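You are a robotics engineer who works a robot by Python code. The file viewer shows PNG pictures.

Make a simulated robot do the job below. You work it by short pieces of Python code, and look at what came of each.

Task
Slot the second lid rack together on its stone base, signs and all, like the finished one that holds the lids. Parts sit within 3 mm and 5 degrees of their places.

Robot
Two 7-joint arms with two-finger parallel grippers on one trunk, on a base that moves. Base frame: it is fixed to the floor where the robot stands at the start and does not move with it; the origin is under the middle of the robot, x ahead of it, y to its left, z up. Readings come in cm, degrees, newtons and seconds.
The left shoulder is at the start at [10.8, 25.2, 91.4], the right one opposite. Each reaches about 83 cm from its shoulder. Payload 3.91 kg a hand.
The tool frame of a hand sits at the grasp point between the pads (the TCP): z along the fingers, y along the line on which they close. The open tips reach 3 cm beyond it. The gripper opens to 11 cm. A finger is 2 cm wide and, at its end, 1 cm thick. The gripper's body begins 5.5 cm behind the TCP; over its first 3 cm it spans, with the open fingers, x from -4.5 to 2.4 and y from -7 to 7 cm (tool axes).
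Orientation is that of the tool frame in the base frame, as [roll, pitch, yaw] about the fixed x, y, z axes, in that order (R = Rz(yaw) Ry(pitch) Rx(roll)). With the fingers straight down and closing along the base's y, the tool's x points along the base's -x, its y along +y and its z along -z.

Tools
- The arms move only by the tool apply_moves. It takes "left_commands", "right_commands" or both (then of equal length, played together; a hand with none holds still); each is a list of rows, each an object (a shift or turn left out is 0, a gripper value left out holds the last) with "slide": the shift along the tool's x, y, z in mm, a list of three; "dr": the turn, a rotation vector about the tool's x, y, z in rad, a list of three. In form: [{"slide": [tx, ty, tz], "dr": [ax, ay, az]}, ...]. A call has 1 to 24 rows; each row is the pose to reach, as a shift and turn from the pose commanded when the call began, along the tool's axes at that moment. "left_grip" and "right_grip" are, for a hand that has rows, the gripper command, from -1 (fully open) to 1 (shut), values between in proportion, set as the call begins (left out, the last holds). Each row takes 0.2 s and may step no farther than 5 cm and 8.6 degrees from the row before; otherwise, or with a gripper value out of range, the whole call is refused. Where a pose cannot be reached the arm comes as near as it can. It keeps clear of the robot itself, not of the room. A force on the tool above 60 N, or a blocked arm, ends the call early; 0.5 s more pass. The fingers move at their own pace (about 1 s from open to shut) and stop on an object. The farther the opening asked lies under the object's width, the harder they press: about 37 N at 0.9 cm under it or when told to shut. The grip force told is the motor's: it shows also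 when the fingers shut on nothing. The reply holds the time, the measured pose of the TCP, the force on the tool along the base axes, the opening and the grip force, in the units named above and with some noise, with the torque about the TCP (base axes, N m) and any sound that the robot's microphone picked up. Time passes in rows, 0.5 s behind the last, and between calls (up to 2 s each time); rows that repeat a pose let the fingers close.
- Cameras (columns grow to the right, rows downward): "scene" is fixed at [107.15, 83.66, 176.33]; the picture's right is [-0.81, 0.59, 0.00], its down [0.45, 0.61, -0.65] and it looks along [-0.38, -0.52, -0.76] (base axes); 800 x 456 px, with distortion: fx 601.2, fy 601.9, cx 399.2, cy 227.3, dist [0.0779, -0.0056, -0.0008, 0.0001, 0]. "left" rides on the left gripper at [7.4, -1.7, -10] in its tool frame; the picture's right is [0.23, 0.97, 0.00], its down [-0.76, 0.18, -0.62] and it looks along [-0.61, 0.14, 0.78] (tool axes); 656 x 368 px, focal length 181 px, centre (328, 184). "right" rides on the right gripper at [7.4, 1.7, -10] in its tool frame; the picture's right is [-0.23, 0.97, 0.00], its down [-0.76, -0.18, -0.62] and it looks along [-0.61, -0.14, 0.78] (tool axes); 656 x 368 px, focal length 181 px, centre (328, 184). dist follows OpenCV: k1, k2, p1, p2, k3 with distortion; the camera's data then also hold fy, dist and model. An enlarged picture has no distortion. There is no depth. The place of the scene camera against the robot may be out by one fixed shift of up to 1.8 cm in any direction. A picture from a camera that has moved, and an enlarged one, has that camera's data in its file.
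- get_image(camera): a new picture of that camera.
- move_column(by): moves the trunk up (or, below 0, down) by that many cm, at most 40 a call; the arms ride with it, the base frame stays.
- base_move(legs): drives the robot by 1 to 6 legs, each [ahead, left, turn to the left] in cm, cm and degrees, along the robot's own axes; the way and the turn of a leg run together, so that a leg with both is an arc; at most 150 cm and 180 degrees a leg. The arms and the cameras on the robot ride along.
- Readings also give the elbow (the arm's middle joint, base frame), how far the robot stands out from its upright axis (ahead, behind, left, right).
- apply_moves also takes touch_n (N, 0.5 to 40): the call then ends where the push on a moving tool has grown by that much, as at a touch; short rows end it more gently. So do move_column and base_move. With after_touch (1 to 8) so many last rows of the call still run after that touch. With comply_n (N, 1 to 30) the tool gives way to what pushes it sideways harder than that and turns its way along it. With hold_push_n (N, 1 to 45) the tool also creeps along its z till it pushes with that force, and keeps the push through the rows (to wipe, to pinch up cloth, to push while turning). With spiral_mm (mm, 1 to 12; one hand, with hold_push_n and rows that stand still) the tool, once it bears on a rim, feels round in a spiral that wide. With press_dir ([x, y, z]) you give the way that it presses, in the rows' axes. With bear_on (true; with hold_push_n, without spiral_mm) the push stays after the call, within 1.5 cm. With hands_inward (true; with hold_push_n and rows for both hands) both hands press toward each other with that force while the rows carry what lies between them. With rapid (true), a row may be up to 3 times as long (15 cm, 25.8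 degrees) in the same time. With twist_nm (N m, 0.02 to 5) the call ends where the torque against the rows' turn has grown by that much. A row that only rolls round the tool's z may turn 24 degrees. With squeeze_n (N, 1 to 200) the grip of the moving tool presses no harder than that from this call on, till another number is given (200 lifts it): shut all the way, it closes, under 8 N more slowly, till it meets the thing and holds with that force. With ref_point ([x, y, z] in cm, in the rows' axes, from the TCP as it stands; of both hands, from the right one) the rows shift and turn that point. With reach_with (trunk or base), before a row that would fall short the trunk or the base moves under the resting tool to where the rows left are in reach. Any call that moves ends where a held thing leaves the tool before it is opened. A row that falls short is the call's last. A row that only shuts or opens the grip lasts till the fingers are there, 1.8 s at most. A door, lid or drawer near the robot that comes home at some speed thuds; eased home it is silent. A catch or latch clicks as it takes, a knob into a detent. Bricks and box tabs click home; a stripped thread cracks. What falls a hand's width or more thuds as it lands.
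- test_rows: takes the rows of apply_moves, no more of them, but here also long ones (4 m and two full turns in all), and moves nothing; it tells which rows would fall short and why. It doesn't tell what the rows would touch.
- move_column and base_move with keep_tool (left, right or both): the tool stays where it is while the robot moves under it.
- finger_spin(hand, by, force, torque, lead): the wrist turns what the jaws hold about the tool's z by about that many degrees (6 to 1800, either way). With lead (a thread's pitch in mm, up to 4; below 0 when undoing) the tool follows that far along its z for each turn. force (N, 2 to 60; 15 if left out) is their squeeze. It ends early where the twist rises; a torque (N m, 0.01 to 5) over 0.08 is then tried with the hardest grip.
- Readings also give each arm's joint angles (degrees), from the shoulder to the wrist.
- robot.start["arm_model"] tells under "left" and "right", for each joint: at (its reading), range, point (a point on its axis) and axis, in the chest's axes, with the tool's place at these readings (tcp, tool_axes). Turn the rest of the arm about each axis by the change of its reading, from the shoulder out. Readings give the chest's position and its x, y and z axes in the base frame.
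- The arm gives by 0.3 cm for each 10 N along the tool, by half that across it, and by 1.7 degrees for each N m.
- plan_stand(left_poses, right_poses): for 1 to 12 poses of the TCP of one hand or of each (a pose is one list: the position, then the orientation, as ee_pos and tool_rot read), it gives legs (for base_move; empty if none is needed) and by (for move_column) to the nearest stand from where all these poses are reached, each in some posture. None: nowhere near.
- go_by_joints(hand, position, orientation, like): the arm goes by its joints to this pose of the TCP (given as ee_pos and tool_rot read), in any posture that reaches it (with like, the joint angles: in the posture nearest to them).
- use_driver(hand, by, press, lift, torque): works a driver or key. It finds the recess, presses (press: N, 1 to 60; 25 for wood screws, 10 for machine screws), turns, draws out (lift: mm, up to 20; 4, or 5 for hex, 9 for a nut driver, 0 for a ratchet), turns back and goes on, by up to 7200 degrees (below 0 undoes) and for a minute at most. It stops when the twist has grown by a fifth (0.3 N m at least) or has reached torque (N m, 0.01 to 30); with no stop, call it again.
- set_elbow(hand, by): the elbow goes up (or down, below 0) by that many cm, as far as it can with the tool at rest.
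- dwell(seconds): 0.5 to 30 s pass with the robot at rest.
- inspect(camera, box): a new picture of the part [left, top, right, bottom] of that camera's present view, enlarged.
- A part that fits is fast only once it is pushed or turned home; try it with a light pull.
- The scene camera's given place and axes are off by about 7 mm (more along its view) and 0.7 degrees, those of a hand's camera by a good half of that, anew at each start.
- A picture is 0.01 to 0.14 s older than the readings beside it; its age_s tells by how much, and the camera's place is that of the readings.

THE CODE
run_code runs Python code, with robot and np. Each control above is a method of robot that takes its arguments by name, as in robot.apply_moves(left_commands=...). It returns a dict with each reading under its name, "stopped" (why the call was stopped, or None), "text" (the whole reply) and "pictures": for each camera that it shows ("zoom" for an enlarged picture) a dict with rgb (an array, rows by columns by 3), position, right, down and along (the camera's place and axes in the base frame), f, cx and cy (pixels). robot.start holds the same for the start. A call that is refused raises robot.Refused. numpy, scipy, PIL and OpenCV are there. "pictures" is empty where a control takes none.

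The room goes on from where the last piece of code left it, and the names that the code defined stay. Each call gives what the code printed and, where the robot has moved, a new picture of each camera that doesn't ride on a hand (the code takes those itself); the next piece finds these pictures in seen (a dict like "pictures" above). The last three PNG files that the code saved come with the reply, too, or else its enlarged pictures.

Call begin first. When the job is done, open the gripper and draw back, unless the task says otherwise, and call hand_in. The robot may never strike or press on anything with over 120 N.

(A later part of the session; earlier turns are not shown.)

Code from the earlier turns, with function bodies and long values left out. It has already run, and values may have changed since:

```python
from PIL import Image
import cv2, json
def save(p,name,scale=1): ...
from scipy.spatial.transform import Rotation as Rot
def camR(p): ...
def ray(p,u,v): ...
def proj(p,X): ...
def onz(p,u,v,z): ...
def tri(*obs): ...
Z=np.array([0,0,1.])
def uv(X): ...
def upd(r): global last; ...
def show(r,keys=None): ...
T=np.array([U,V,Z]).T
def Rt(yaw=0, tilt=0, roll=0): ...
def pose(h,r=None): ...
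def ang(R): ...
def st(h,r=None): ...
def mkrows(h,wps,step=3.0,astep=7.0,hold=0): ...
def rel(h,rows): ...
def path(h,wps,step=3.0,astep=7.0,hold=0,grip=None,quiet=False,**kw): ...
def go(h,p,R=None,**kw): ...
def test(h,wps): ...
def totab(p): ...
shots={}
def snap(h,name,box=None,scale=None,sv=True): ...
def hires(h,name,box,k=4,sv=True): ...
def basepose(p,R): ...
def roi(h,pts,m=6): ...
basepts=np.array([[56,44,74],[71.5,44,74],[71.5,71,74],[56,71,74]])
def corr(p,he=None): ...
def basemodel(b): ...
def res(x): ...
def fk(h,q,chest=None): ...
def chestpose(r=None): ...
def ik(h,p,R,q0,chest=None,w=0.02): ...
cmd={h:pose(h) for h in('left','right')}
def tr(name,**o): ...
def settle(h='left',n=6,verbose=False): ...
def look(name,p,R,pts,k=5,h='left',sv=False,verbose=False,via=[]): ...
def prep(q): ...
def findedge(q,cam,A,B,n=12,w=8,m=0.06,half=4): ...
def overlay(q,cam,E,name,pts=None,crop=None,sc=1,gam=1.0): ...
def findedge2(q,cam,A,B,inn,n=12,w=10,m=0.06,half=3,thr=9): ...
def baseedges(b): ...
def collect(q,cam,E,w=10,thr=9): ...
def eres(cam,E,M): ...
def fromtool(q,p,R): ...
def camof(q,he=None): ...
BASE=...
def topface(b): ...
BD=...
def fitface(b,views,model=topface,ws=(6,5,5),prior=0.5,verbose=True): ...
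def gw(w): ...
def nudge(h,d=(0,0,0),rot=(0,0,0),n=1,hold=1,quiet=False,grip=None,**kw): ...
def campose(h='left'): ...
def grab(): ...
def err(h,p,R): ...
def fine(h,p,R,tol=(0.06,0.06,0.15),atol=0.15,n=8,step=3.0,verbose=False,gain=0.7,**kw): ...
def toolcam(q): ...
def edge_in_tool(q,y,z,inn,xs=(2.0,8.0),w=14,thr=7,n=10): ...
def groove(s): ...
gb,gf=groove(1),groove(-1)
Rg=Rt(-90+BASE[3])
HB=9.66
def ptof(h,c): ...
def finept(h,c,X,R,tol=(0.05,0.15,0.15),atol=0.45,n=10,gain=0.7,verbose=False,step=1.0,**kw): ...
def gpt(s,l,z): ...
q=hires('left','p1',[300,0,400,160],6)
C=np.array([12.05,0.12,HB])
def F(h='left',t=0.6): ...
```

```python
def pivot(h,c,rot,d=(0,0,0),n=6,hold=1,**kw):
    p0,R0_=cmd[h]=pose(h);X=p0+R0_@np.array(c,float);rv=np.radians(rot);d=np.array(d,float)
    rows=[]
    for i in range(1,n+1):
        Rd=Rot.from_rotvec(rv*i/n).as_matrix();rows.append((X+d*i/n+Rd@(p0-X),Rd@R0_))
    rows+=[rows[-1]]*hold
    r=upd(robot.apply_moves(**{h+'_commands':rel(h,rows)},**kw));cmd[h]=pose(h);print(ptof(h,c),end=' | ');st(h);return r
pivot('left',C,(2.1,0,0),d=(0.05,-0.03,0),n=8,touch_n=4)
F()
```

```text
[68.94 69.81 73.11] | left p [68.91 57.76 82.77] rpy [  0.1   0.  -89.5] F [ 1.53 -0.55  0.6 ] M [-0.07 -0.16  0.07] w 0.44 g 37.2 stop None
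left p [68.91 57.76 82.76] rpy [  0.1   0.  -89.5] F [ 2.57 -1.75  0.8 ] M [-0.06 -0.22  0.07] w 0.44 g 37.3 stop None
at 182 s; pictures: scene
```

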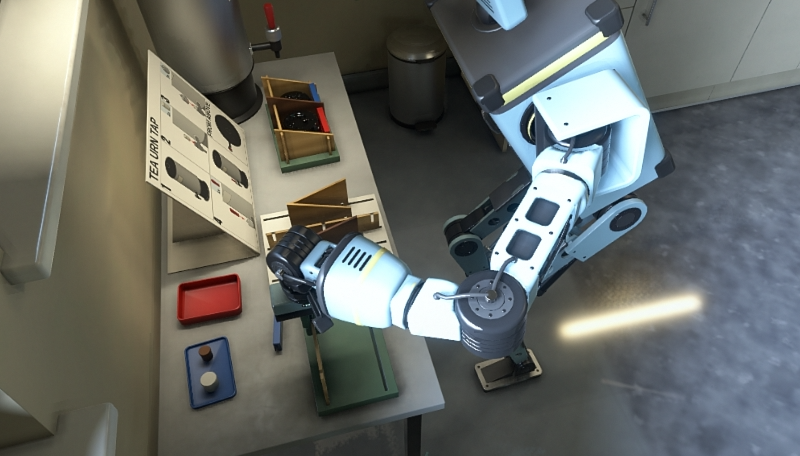

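```python
nudge('left',(0.08,-0.08,-0.2),n=2)
nudge('left',(0,0,-1.5),n=12,touch_n=6)
F();print(ptof('left',C))
```

```text
left p [68.95 57.64 82.73] rpy [ -0.2   0.2 -89.4] F [ 1.08 -0.52 -0.5 ] M [-0.02 -0.03  0.03] w 0.44 g 37.2 stop None
left p [69.1  57.67 81.9 ] rpy [ -0.5  -0.3 -89.5] F [-0.78  0.32  0.8 ] M [0.04 0.01 0.02] w 0.44 g 36.9 stop stopped in row 9 (left hand): the force on the tool changed by as much as was asked; the commanded pose now lies on the row's line, as far along as the tool got
left p [69.1  57.67 81.9 ] rpy [ -0.5  -0.3 -89.5] F [-0.02  0.32 -0.3 ] M [ 0.   -0.01  0.04] w 0.44 g 37.3 stop None
[69.03 69.67 72.18]
at 185 s; pictures: scene
```

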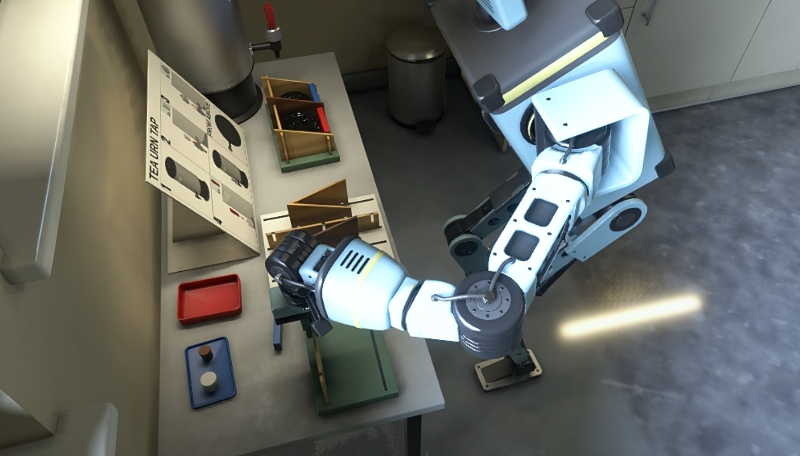

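```python
for i in range(4):
    r=nudge('left',(0,0,-0.12),hold=3)
    if r['left_contact_force'][2]>9: break
# model: long board tops, by cutting rays with the board planes
B=shots['m2h'];A=shots['m1h']
FLm=np.array([56.11,6.72,74.03]);FRm=np.array([57.06,-18.82,73.94])
ev=(FLm-FRm)/np.linalg.norm(FLm-FRm);eu=np.array([ev[1],-ev[0],0])
def onplane(p,u_,v_,P0,n):
    o,d=ray(p,u_,v_);return o+d*((P0-o)@n)/(d@n)
for nm,px,off in (('T front edge',(1147,675),1.94+10.58-0.25),('T back edge',(1149,692),1.94+10.58+0.25),('T mid',(1000,702),1.94+10.58-0.25)):
    X=onplane(B,*px,FLm+eu*off,eu);print(nm,X,(X-FLm)@ev)
print(tri((B,1052,152),(shots['r1'],626/2,287/2)))
```

```text
left p [69.1  57.67 81.9 ] rpy [ -0.4  -0.3 -89.5] F [-1.04  1.19  2.8 ] M [ 0.03  0.01 -0.02] w 0.44 g 36.8 stop None
left p [68.99 57.75 81.92] rpy [  0.1  -0.2 -89.5] F [2.15 0.03 4.5 ] M [ 0.05 -0.03  0.01] w 0.44 g 36.4 stop None
left p [69.01 57.74 81.92] rpy [ -0.2  -0.2 -89.6] F [-0.29  0.96  6.1 ] M [-0.03  0.01  0.01] w 0.44 g 36.7 stop None
left p [69.02 57.75 81.92] rpy [ -0.2  -0.2 -89.6] F [-0.91  1.68  8.5 ] M [0.02 0.1  0.03] w 0.44 g 37.0 stop None
T front edge [68.4   6.49 83.02] -0.6542636786425022
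T back edge [68.9   6.55 82.96] -0.6186761514012479
T mid [68.52  3.31 82.92] -3.8380013624948854
(array([57.67,  6.  , 79.1 ]), array([0.2, 0.2]))
at 189 s; pictures: scene
```

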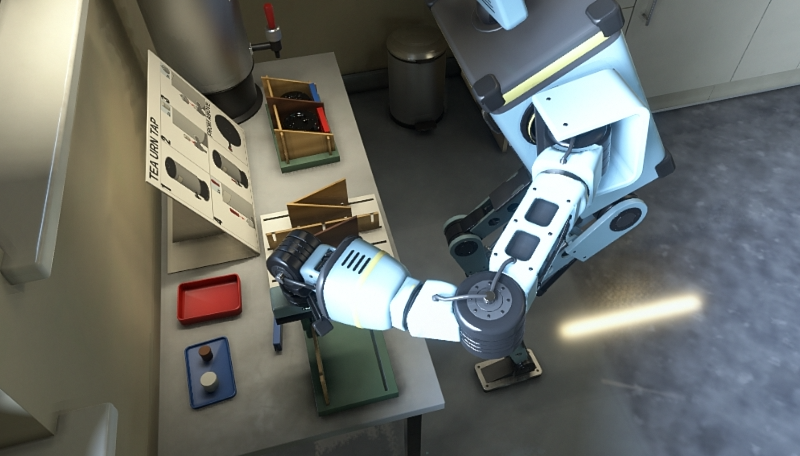

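```python
nudge('left',(0,0,0.25),hold=1)
nudge('left',hold=4,grip=gw(2.2))
nudge('left',(0,0,6),n=4)
cmd['left']=pose('left')
go('left',[65,58,93],Rt(-90))
settle(); q=hires('left','t1',roi('left',np.r_[basepts,[[69,45,83],[69,70,83]]]),4)
path('left',[([63.3,45,93],Rt(-45)),([63.3,31.9,91],Rt(-0.04))],step=2.5)
fine('left',[63.3,31.89,87.5],Rt(-0.04),tol=(0.15,0.1,0.3),atol=0.35)
q=hires('left','g1',[230,0,430,240],4)
overlay(q,camof(q),sum([topface(BD[k]) for k in('S','D','E2')],[]),'g1.png')
```

```text
left p [69.03 57.74 81.92] rpy [ -0.2  -0.2 -89.6] F [-0.81  1.18  6.7 ] M [ 0.01  0.05 -0.01] w 0.44 g 37.0 stop None
left p [69.02 57.74 81.93] rpy [ -0.3  -0.2 -89.5] F [-0.34  0.29 -0.4 ] M [ 0.01  0.   -0.03] w 2.15 g 0.1 stop None
left p [68.97 57.74 87.54] rpy [ -0.3  -0.2 -89.5] F [-0.02  0.32 -0.2 ] M [-0.02 -0.03  0.01] w 2.15 g 0.1 stop None
left p [65.05 58.   93.18] rpy [  0.2   0.4 -90. ] F [0.16 0.39 0.5 ] M [-0.01 -0.   -0.01] w 2.15 g 0.0 stop None
left p [63.26 31.69 91.28] rpy [ 0.3 -0.2 -0.2] F [0.25 0.43 0.2 ] M [-0.01 -0.01 -0.04] w 2.15 g 0.1 stop None
left p [63.34 31.85 87.49] rpy [ 0.1  0.1 -0.2] F [-0.23 -0.75 -0.5 ] M [0.03 0.01 0.  ] w 2.15 g 0.1 stop None
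at 202 s; pictures: scene, t1.png, g1.png
```

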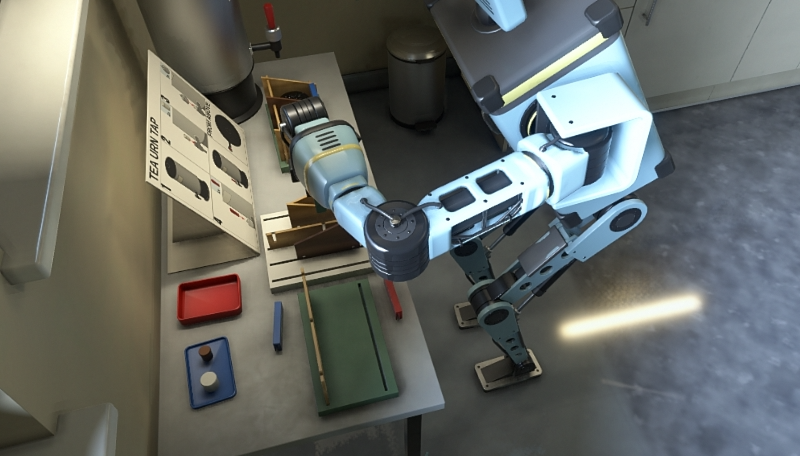

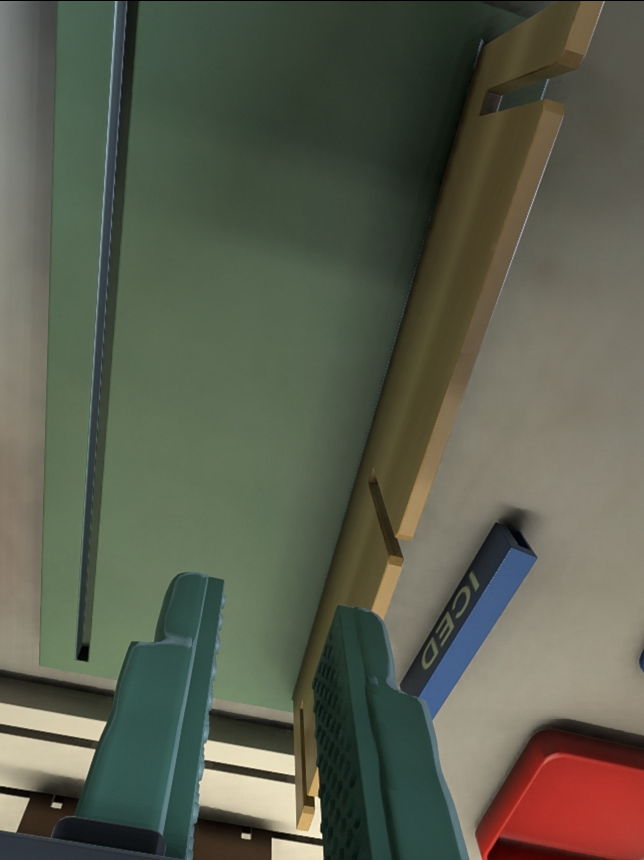

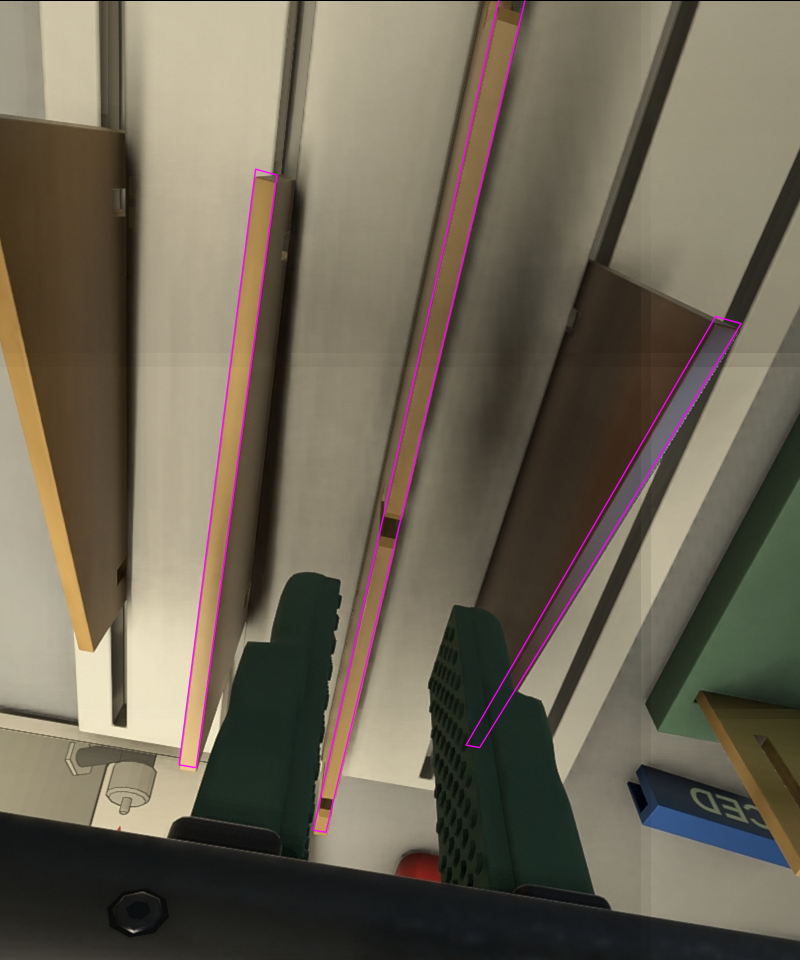

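```python
cmd['left']=pose('left')
r=go('left',[63.3,31.89,78.6],Rt(-0.04),step=1.0,touch_n=5)
if not r['stopped']:
    fine('left',[63.3,31.89,78.6],Rt(-0.04),tol=(0.12,0.07,0.3),atol=0.3)
    nudge('left',n=1,hold=5,grip=1.0)
    GR=pose('left')
q=hires('left','g2',[250,0,450,240],4)
```

```text
left p [63.36 31.9  78.62] rpy [ 0.2  0.1 -0.2] F [-0.55 -2.07  0.4 ] M [ 0.   -0.01  0.02] w 2.15 g 0.1 stop None
left p [63.36 31.9  78.62] rpy [ 0.2  0.1 -0.2] F [-0.55 -2.07  0.4 ] M [ 0.   -0.01  0.02] w 2.15 g 0.1 stop None
left p [63.29 31.99 78.58] rpy [-0.1  0.1  0.3] F [-0.25 -1.73  0.3 ] M [-0.08 -0.02  0.05] w 0.45 g 36.9 stop None
at 207 s; pictures: scene, g2.png
```

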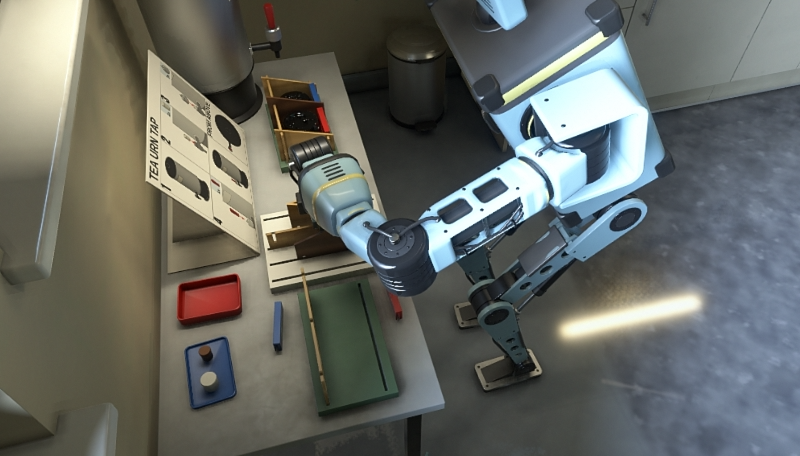

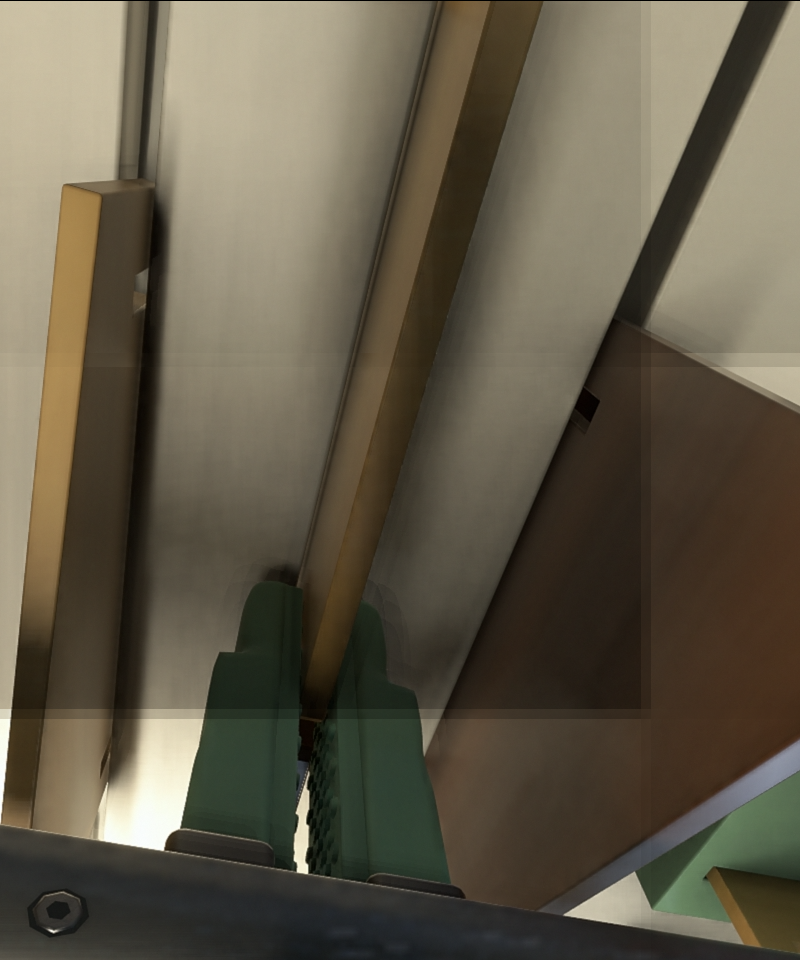

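```python
HB=78.58-71.9
nudge('left',(0,0,1.2),n=4,hold=0)
nudge('left',(0,0,2.0),n=3,hold=0)
cmd['left']=pose('left')
path('left',[([63.3,31.9,93],Rt(0)),([61,45,93],Rt(-30)),([gf[0],gf[1],93],Rg),([gf[0],gf[1]-0.5,83],Rg)],step=2.5,astep=6)
C=np.array([12.05,0.08,HB])
finept('left',C,gpt(-1,11.6,74.15),Rt(-90+BASE[3],2),verbose=True)
q=hires('left','p1',[300,0,400,160],6)
overlay(q,camof(q),baseedges(BASE),'p1.png')
z=snap('scene','sz',box=[350,360,420,410])
```

```text
left p [63.25 31.91 79.85] rpy [0.  0.1 0.3] F [-0.35  0.07 -0.6 ] M [ 0.01 -0.01 -0.01] w 0.45 g 37.0 stop None
left p [63.21 31.93 81.77] rpy [0.  0.1 0.3] F [-0.3  0.2 -0.5] M [ 0.02 -0.01 -0.03] w 0.45 g 36.8 stop None
left p [58.46 57.16 82.98] rpy [ -0.   -0.1 -89.6] F [ 0.02 -0.32 -0.7 ] M [ 0.03 -0.04  0.  ] w 0.45 g 37.3 stop None
  err [-0.06 -0.04 -2.13] [-1.9  -0.01 -0.09]
  err [-0.23  0.1  -0.08] [-0.    0.2   0.41]
  err [-0.27  0.01  0.07] [-0.1   0.2   0.41]
  err [ 0.1  -0.03 -0.04] [-0.2   0.2  -0.29]
  err [ 0.05 -0.01 -0.01] [-0.1   0.2  -0.09]
  err [ 0.05  0.   -0.01] [-0.1   0.2  -0.09]
pt [58.35 69.15 74.16] err [ 0.05  0.   -0.01] | left p [58.33 57.33 81.24] rpy [  0.2  -1.9 -89.6] F [1.39 0.04 0.2 ] M [-0.02  0.   -0.01] w 0.45 g 37.0 stop None
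at 218 s; pictures: scene, p1.png, sz.png
```

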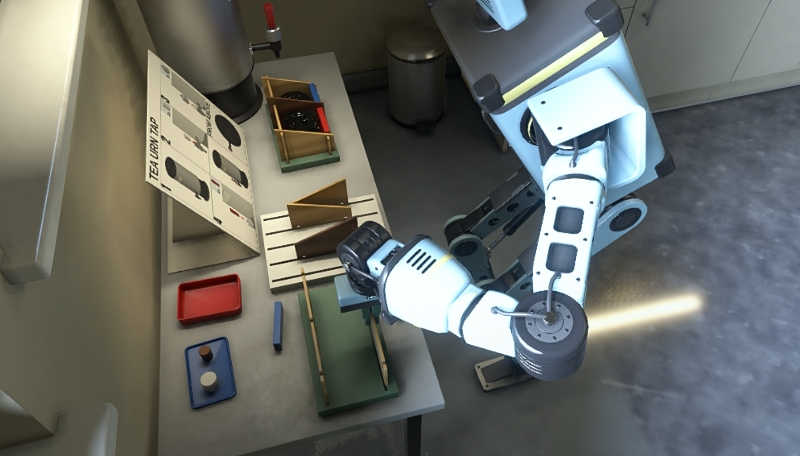

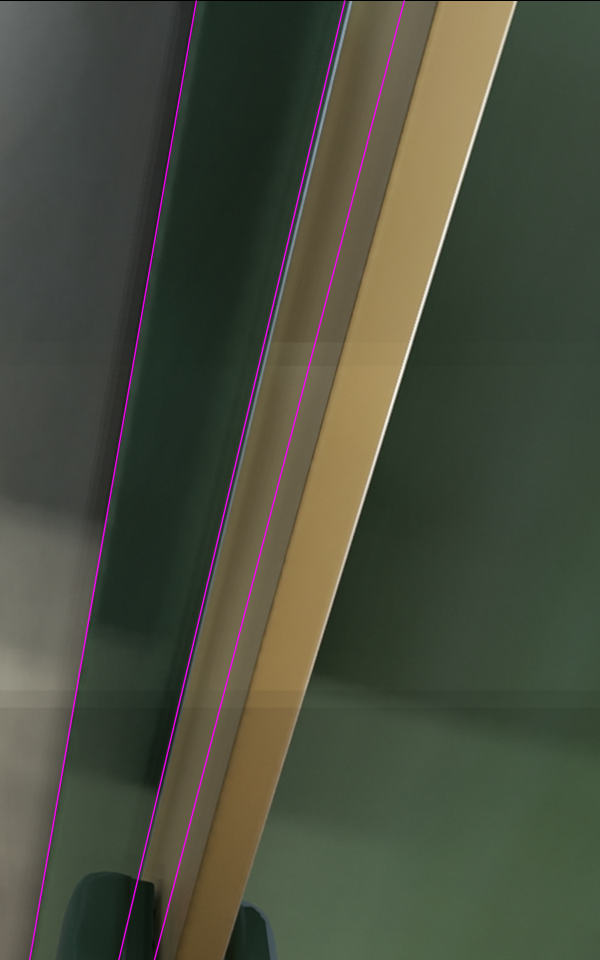

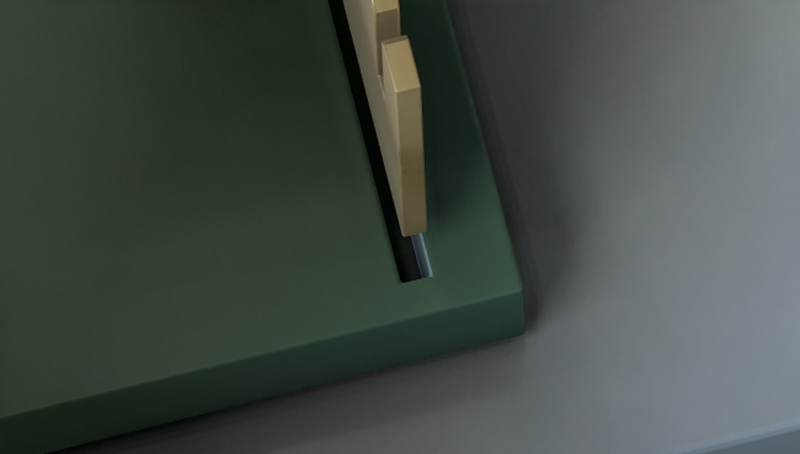

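```python
C=np.array([12.05,0.02,HB])
finept('left',C,gpt(-1,11.6,74.1),Rt(-90+BASE[3],2))
r=nudge('left',(0,0,-0.95),n=9,hold=1,touch_n=3)
print(ptof('left',C))
if not r['stopped']:
    for i in range(7):
        r=nudge('left',(0,0.12,0),n=1,hold=3)
        f=T.T@np.array(r['left_contact_force']);X=ptof('left',C);print(X)
        if f[1]<-1.2 or X[1]>69.68: break
z=snap('scene','sz',box=[350,360,420,410])
```

```text
pt [58.36 69.14 74.14] err [ 0.04  0.01 -0.04] | left p [58.4  57.32 81.22] rpy [  0.2  -1.9 -89.6] F [ 0.17 -0.15 -0.7 ] M [0.01 0.   0.01] w 0.45 g 37.3 stop None
left p [58.49 57.3  80.14] rpy [  0.2  -1.9 -89.6] F [ 0.93 -0.15 -0.3 ] M [-0.01 -0.07 -0.04] w 0.45 g 36.9 stop None
[58.45 69.12 73.06]
left p [58.41 57.41 80.25] rpy [  0.3  -1.9 -89.7] F [ 0.3 -0.2 -0.3] M [ 0.02 -0.06 -0.03] w 0.45 g 37.6 stop None
[58.41 69.23 73.17]
left p [58.42 57.59 80.07] rpy [  0.2  -1.9 -89.6] F [-0.2 -0.3 -0.5] M [ 0.02 -0.02  0.  ] w 0.45 g 36.9 stop None
[58.38 69.42 72.99]
left p [58.36 57.61 80.04] rpy [  0.3  -1.9 -89.7] F [0.09 0.04 0.3 ] M [-0.   -0.02 -0.08] w 0.45 g 37.1 stop None
[58.35 69.43 72.96]
left p [58.43 57.88 79.98] rpy [  0.2  -1.9 -89.6] F [-0.55 -0.23 -0.3 ] M [ 0.02 -0.02 -0.04] w 0.45 g 37.4 stop None
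[58.39 69.7  72.9 ]
at 225 s; pictures: scene, sz.png
```

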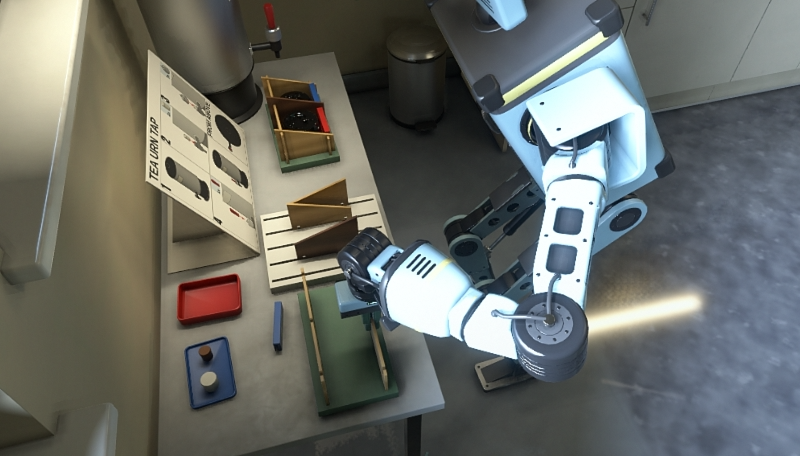

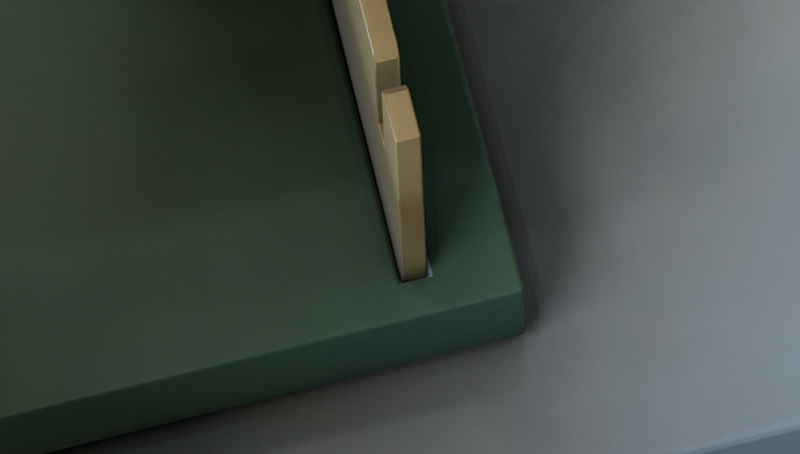

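```python
r=pivot('left',C,(1.9,0,0),d=(0,-0.03,0),n=8,touch_n=4)
if not r['stopped']:
    nudge('left',(0,0,-1.2),n=10,touch_n=6)
    for i in range(4):
        r=nudge('left',(0,0,-0.12),hold=3)
        if r['left_contact_force'][2]>5: break
print(ptof('left',C))
```

```text
[58.42 69.71 73.01] | left p [58.46 57.7  79.75] rpy [  0.4  -0.3 -89.5] F [ 0.78 -0.32 -0.7 ] M [ 0.   -0.03  0.06] w 0.45 g 36.8 stop None
left p [58.54 57.61 78.74] rpy [ -0.    0.2 -89.7] F [0.74 0.31 0.8 ] M [-0.07 -0.05  0.1 ] w 0.45 g 36.8 stop stopped in row 11 (left hand): the force on the tool changed by as much as was asked; the commanded pose now lies on the row's line, as far along as the tool got
left p [58.55 57.61 78.74] rpy [ -0.1   0.2 -89.7] F [ 0.65 -0.27  2.9 ] M [ 0.01 -0.02  0.1 ] w 0.45 g 36.9 stop None
left p [58.55 57.6  78.74] rpy [ -0.1   0.2 -89.7] F [-0.3 -1.1  5.2] M [-0.03  0.02  0.11] w 0.45 g 37.0 stop None
[58.49 69.68 72.1 ]
at 232 s; pictures: scene
```

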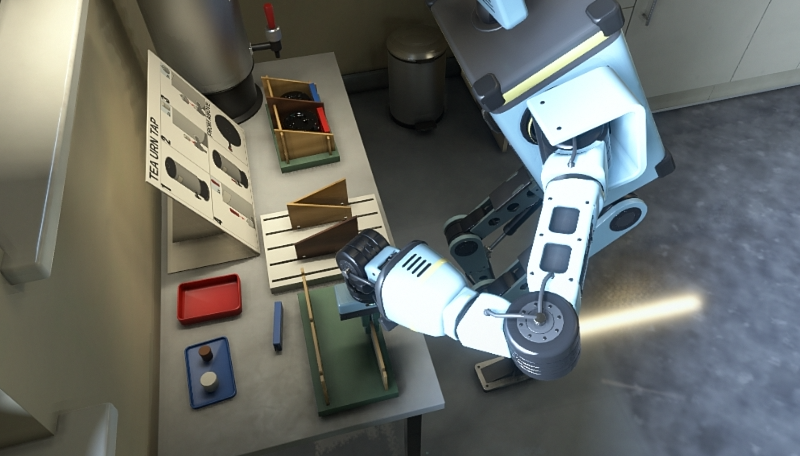

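```python
nudge('left',(0,0,0.15),hold=4,grip=gw(2.2))
nudge('left',(0,0,9),n=5)
rackpts=np.r_[basepts,[[69,45,83],[69,70,83],[58,45,79],[58,70,79]]]
cmd['left']=pose('left')
nudge('left',(0,0,4),n=2,grip=-1.0,hold=3)
look('a1',[64,66,95],Rt(-90),rackpts,5)
look('a2',[62,58,95],Rt(0),rackpts,5)
look('a3',[63,51,96],Rt(60),rackpts,5)
look('a4',[55,58,92],Rt(0,10),rackpts,5)
def longface(b):
    cu,cv,yaw,zf,zb,Ln,tk=b; return topface(b)
TB=fitface([69.04,57.62,90.3,82.8,82.8,24.1,0.48],['a1','a2','a3','a4'],ws=(9,7,5,5))
SB=fitface([58.46,57.62,90.3,78.7,78.7,24.1,0.48],['a1','a2','a3','a4'],ws=(9,7,5,5))
for n in ['a1','a2','a4']: overlay(shots[n],camof(shots[n]),topface(TB)+topface(SB)+baseedges(BASE)[:4],n+'.png')
```

```text
left p [58.61 57.63 78.74] rpy [ -0.1   0.2 -89.7] F [-0.25  0.87  0.1 ] M [-0.    0.03  0.02] w 2.15 g 0.0 stop None
left p [58.26 57.54 87.74] rpy [ -0.1   0.2 -89.7] F [ 0.55 -0.53  0.  ] M [ 0.02 -0.01 -0.01] w 2.15 g 0.0 stop None
left p [58.24 57.63 91.69] rpy [ -0.    0.2 -89.7] F [ 0.14 -0.59  0.3 ] M [-0.02 -0.02 -0.02] w 11.03 g 0.1 stop None
a1 [64.36 66.01 95.05] [ -0.    0.2 -89.7] camoff [  7.4   -1.81 -10.01]
a2 [62.39 57.96 95.16] [ 0.1 -0.2 -0.2] camoff [  7.75  -1.75 -10.03]
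a3 [63.33 51.07 96.17] [-0.3  0.1 59.7] camoff [ 7.39 -1.71 -9.97]
a4 [55.18 58.05 92.33] [ -0.2 -10.2  -0.1] camoff [  7.38  -1.77 -10.01]
[69.1  57.58 90.33 82.77 82.89 24.    0.48] [32, 26, 35, 33] 0.9
[58.53 57.56 90.24 78.9  79.06 24.02  0.51] [37, 28, 38, 27] 0.59
at 250 s; pictures: scene, a1.png, a2.png, a4.png
```

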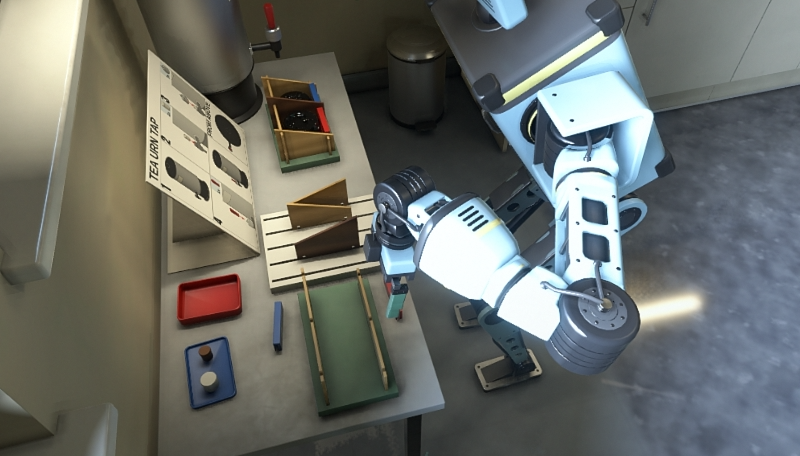

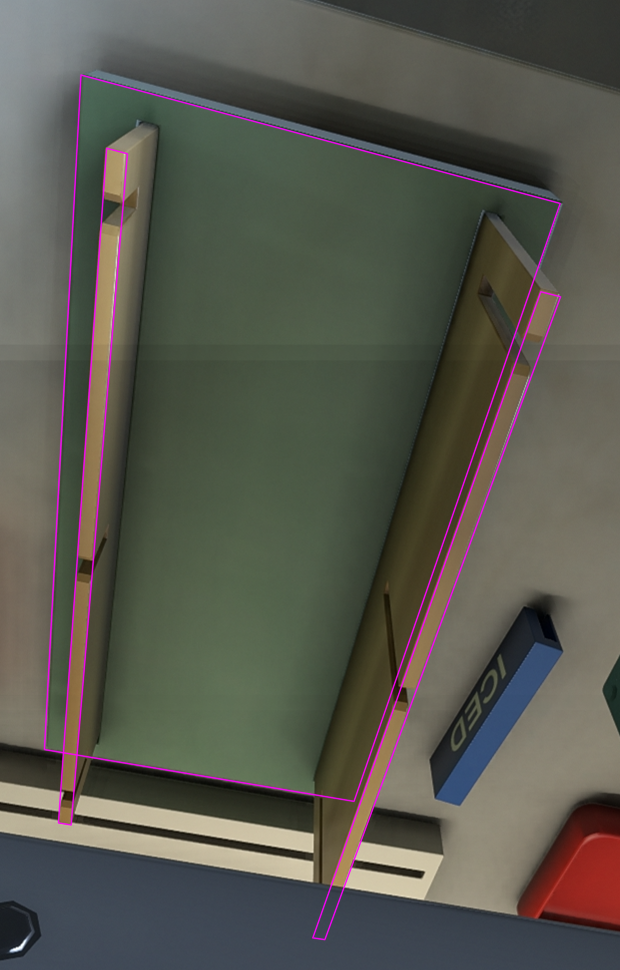

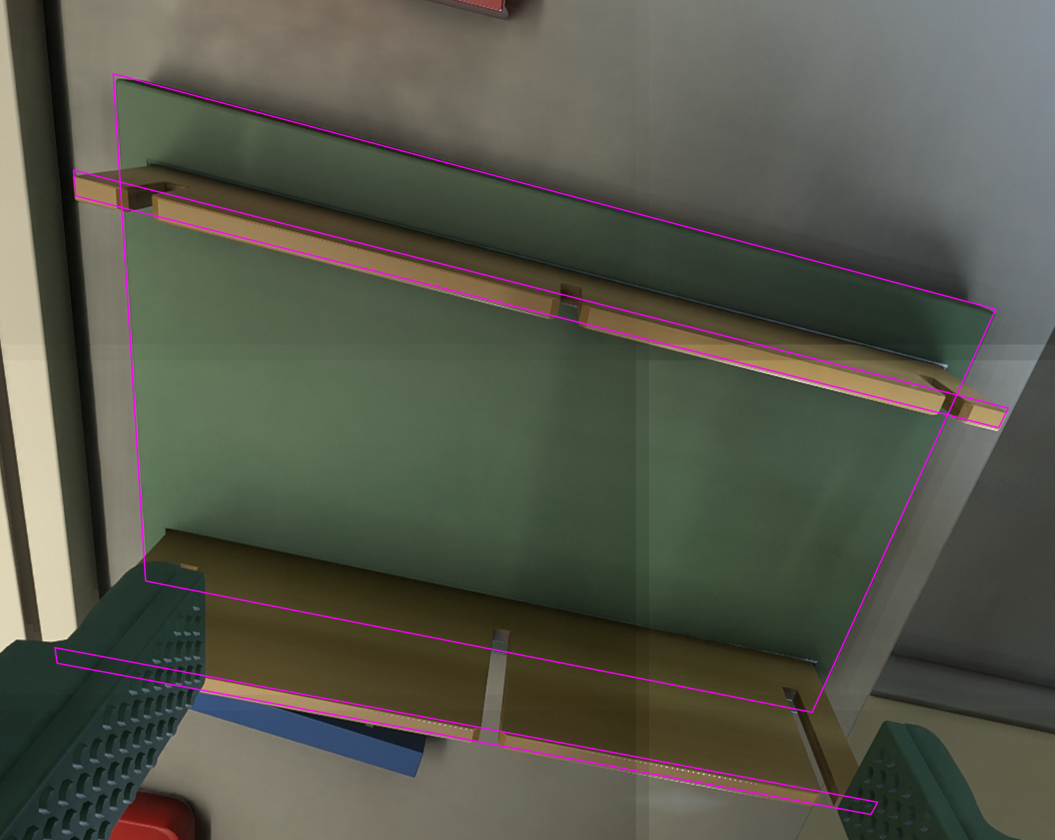

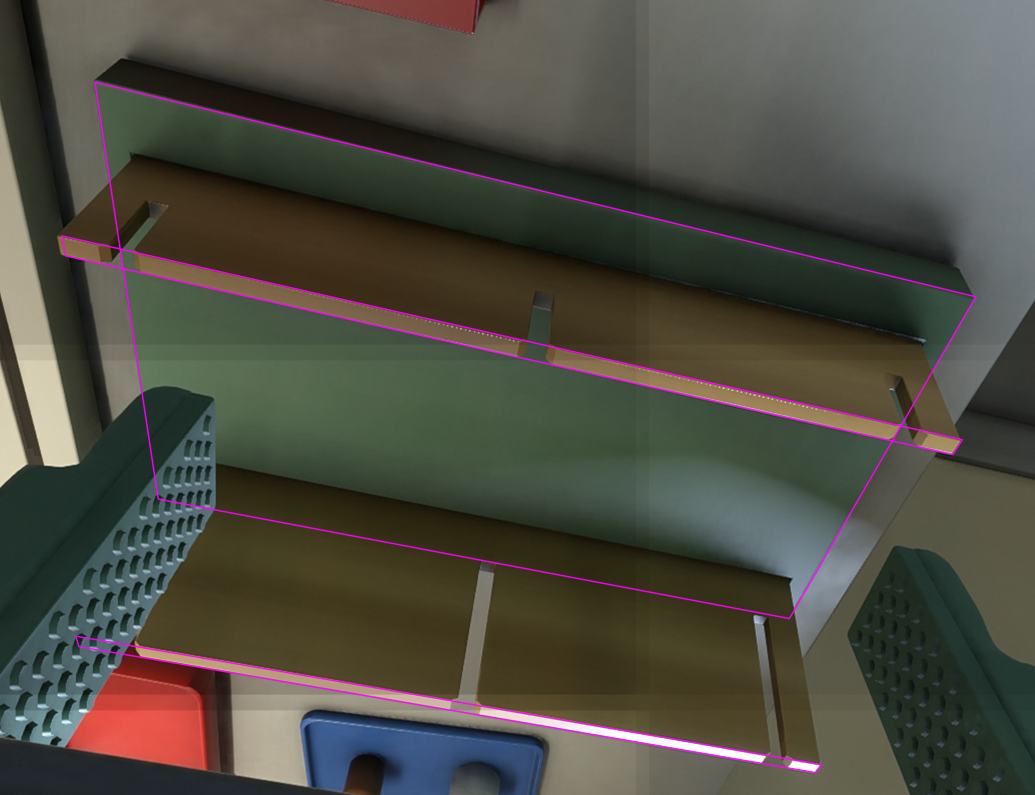

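```python
def rectify(q,cam,O,ex,ey,xr,yr,ppc=50,grid=True,gam=0.75):
    xs=np.arange(xr[0],xr[1],1/ppc)+0.5/ppc;ys=np.arange(yr[1],yr[0],-1/ppc)-0.5/ppc
    X=np.array(O,float)+xs[None,:,None]*np.array(ex,float)+ys[:,None,None]*np.array(ey,float)
    c=proj(cam,X.reshape(-1,3)).reshape(len(ys),len(xs),2).astype(np.float32)-0.5
    im=cv2.remap(q['rgb'],c[...,0],c[...,1],cv2.INTER_CUBIC);im=(255*(im/255.)**gam).astype(np.uint8)
    if grid:
        for x in range(int(np.ceil(xr[0])),int(np.ceil(xr[1]))):
            px=int(round((x-xr[0])*ppc));cv2.line(im,(px,0),(px,8),(0,255,255),1);cv2.putText(im,str(x),(px-8,20),0,0.35,(0,255,255),1)
        for y in range(int(np.ceil(yr[0])),int(np.ceil(yr[1]))):
            py=int(round((yr[1]-y)*ppc));cv2.line(im,(0,py),(8,py),(0,255,255),1);cv2.putText(im,str(y),(10,py+4),0,0.35,(0,255,255),1)
    return im
y_=np.radians(0.3);ev=np.array([-np.sin(y_),np.cos(y_),0]);eu=np.array([np.cos(y_),np.sin(y_),0])
ims=[rectify(shots[n],camof(shots[n]),[u_,57.57,0],ev,Z,(-13,13),zr) for n,u_,zr in(('a4',58.28,(73,80)),('a4',68.86,(73,84)))]
Image.fromarray(np.vstack(ims)).save('o.png')
ims=[rectify(shots[n],camof(shots[n]),[u_,57.57,z_],ev,eu,(-13,13),(-1,1)) for n,u_,z_ in(('a1',58.53,78.98),('a2',58.53,78.98),('a3',58.53,78.98),('a4',58.53,78.98),('a1',69.1,82.83),('a2',69.1,82.83),('a3',69.1,82.83),('a4',69.1,82.83))]
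Image.fromarray(np.vstack(ims)).save('o2.png')
```

```text
at 250 s; pictures: o.png, o2.png
```

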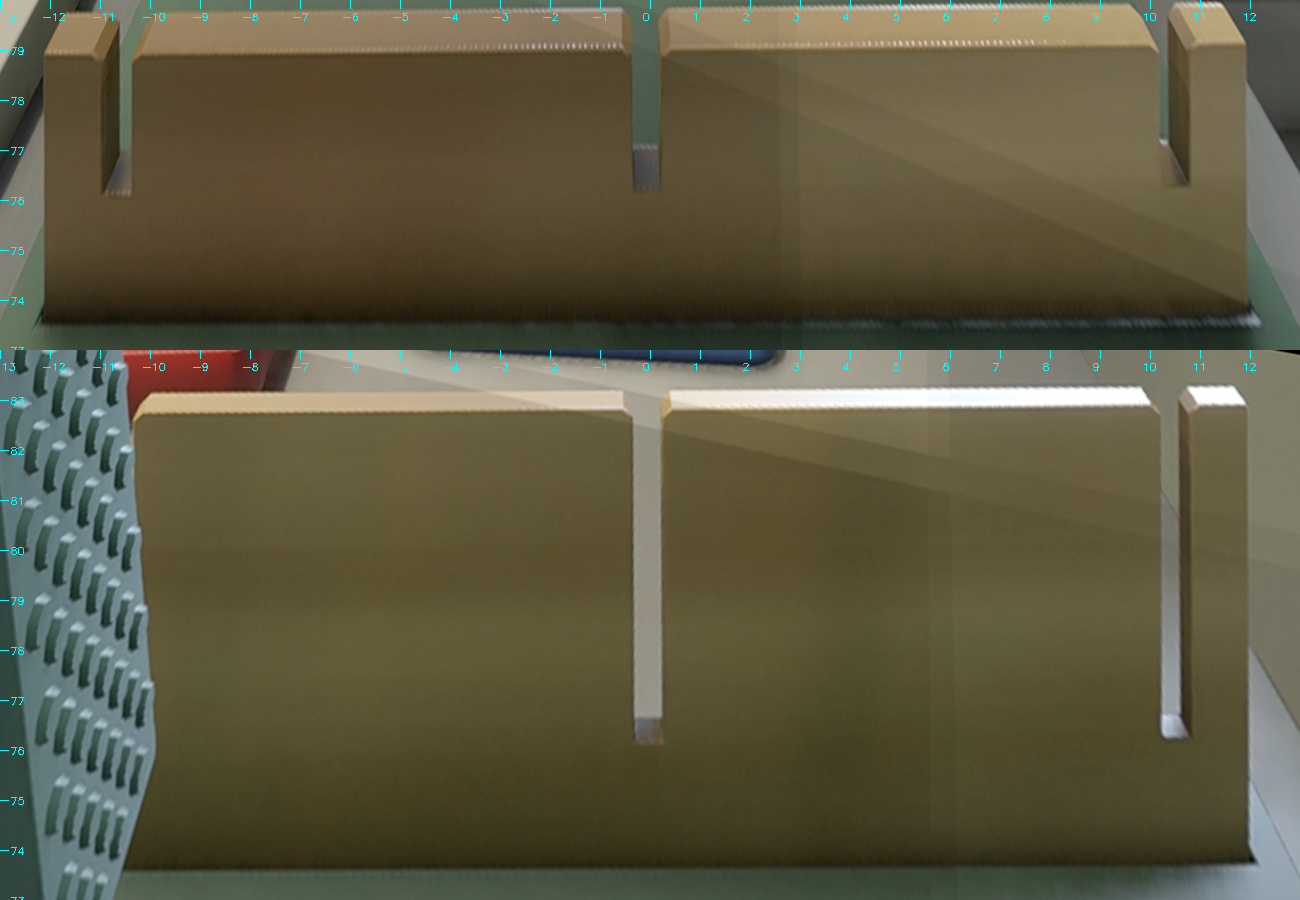

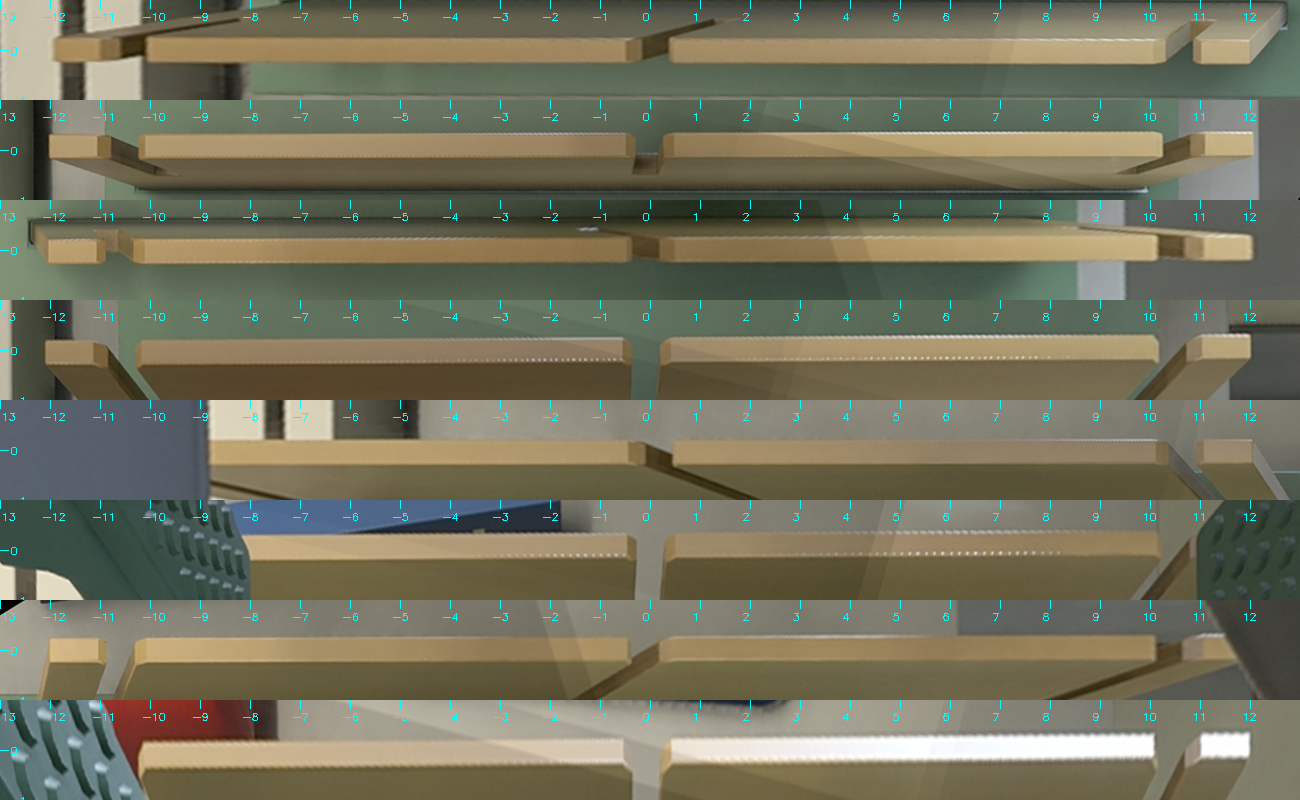

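```python
def pick(k,z,yaw=0,w=2.2,lift=13):
    b=BD[k];R=Rt(yaw-0.04)
    cmd['left']=pose('left')
    go('left',[63.3,b[1],92],R,grip=gw(w),step=2.5,astep=6,quiet=True)
    fine('left',[63.3,b[1],87.5],R,tol=(0.2,0.12,0.3),atol=0.4)
    r=go('left',[63.3,b[1],z],R,step=1.0,touch_n=5)
    if r['stopped']: return None
    fine('left',[63.3,b[1],z],R,tol=(0.12,0.07,0.3),atol=0.3)
    nudge('left',n=1,hold=5,grip=1.0)
    G=pose('left')
    hires('left','g2',[250,0,450,240],4,sv=False)
    nudge('left',(0,0,1.2),n=4,hold=0)
    nudge('left',(0,0,2.0),n=3,hold=0)
    nudge('left',(0,0,lift-3.2),n=5,hold=0)
    return G
cmd['left']=pose('left');go('left',[60,48,94],Rt(0),quiet=True)
G=pick('D',79.8)
q=hires('left','g3',[250,0,450,240],4)
z=hires('scene','sz',[280,150,400,280],6)
```

```text
left p [63.33 36.3  87.51] rpy [-0.2  0.2 -0.4] F [ 0.68  0.18 -0.6 ] M [-0.    0.01 -0.02] w 2.17 g 0.0 stop None
left p [63.21 36.21 79.64] rpy [ 0.3 -0.3  0.1] F [ 0.18 -0.68 -0.7 ] M [-0.01  0.02  0.04] w 2.17 g 0.1 stop None
left p [63.25 36.23 79.76] rpy [-0.2 -0.2  0.1] F [ 0.12  0.48 -0.7 ] M [0.03 0.01 0.  ] w 2.17 g 0.0 stop None
left p [63.26 36.2  79.75] rpy [-0.3 -0.2  0.2] F [ 0.62 -0.18  0.  ] M [-0.04 -0.03  0.04] w 0.43 g 36.9 stop None
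left p [63.32 36.19 81.03] rpy [-0.2 -0.2 -0. ] F [-0.51  0.44  0.3 ] M [-0.02  0.01 -0.01] w 0.43 g 37.3 stop None
left p [63.25 36.28 83.01] rpy [-0.2 -0.2 -0. ] F [-0.38 -0.38 -0.2 ] M [-0.01 -0.    0.03] w 0.43 g 37.4 stop None
left p [63.1  36.16 93.03] rpy [-0.2 -0.3  0.1] F [-0.31 -0.56  0.1 ] M [-0.    0.01  0.01] w 0.43 g 37.4 stop None
at 265 s; pictures: scene, g3.png, sz.png
```

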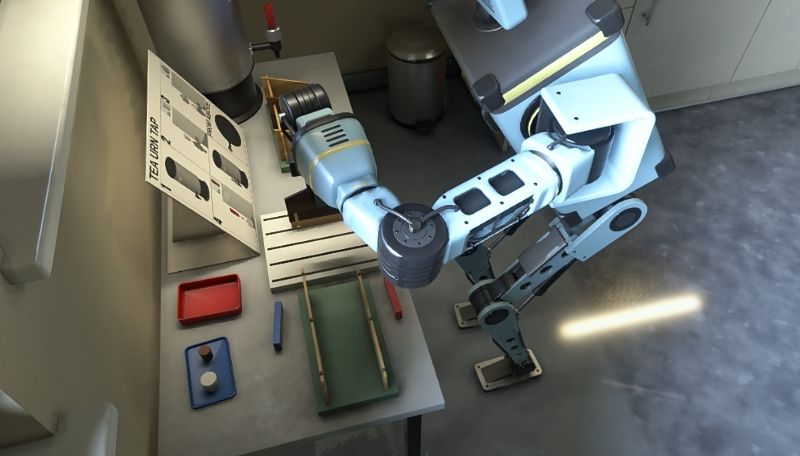

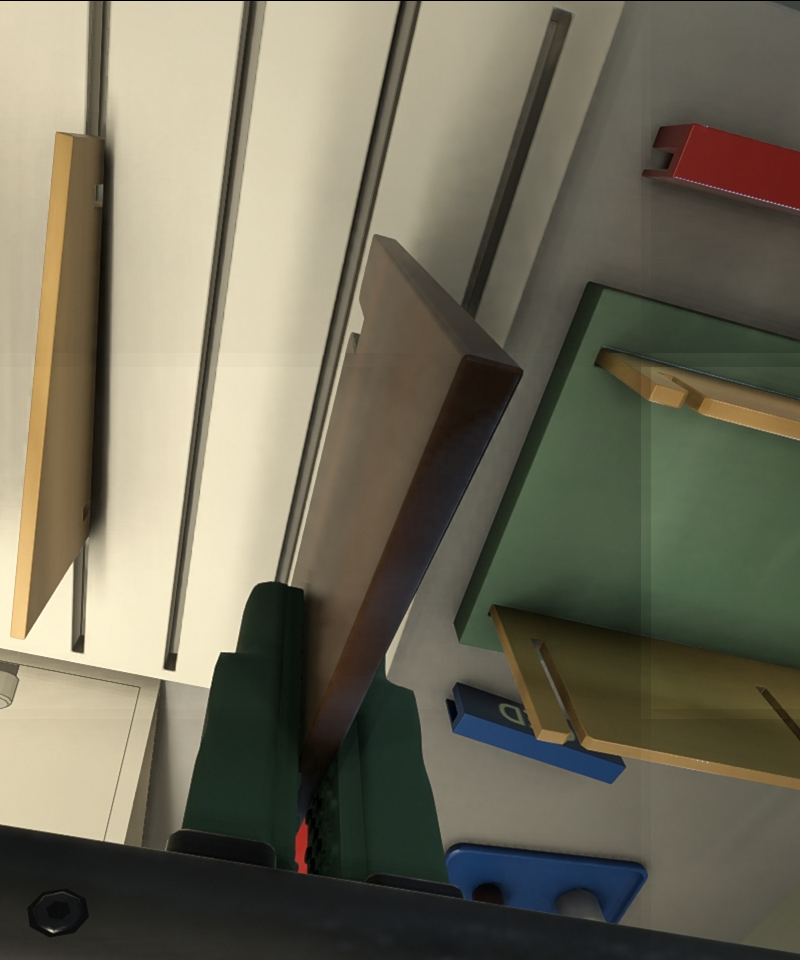

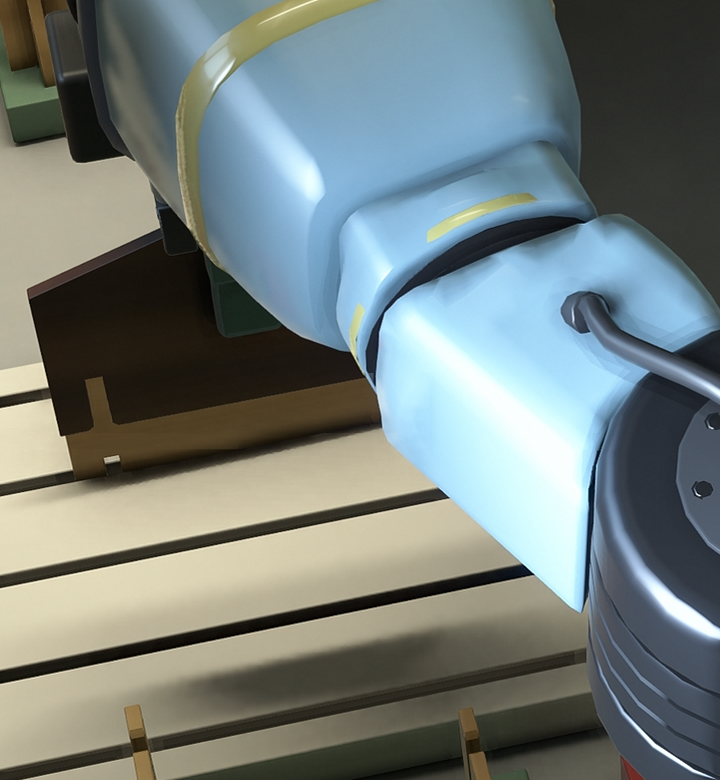

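```python
q=shots['g3'];c=toolcam(q)
for nm,px,y in(('top-',(467,355),-0.24),('top+',(524,371),0.24),('bot-',(374,234),-0.24),('bot+',(391,237),0.24)):
    print(nm,onplane(c,px[0]+.5,px[1]+.5,np.array([0,y,0]),np.array([0,1.,0])),onz(c,px[0]+.5,px[1]+.5,-3.86 if 'top' in nm else 7.7))
print('slot',onz(c,360,300,7.7),onz(c,350,333,7.7))
a=shots['g2']['rgb'][200:640,280:560];b=shots['g3']['rgb'][200:640,280:560]
Image.fromarray(np.hstack([a,b])).resize((1120,880)).save('o.png')
cmd['left']=pose('left')
Rc=Rt(-180+0.3)
path('left',[([63.5,50,94.5],Rt(-60)),([63.8,57.54,94.5],Rt(-120)),([63.8,57.54,94.5],Rc)],step=2.5,astep=6)
print(last['left_joint angles'])
```

```text
top- [ 6.69 -0.24 -4.05] [ 6.66 -0.2  -3.86]
top+ [ 6.67  0.24 -3.97] [ 6.65  0.27 -3.86]
bot- [ 6.78 -0.24  6.84] [ 6.75 -0.17  7.7 ]
bot+ [6.75 0.24 8.32] [6.78 0.18 7.7 ]
slot [ 5.58 -0.16  7.7 ] [ 4.94 -0.21  7.7 ]
left p [64.2  57.5  94.43] rpy [ -0.4  -0.3 180. ] F [ 0.59  0.14 -1.3 ] M [0.01 0.01 0.01] w 0.43 g 36.9 stop None
[116.8, 56.7, -76.0, 106.3, 90.8, -101.2, -130.9]
at 273 s; pictures: scene, o.png
```

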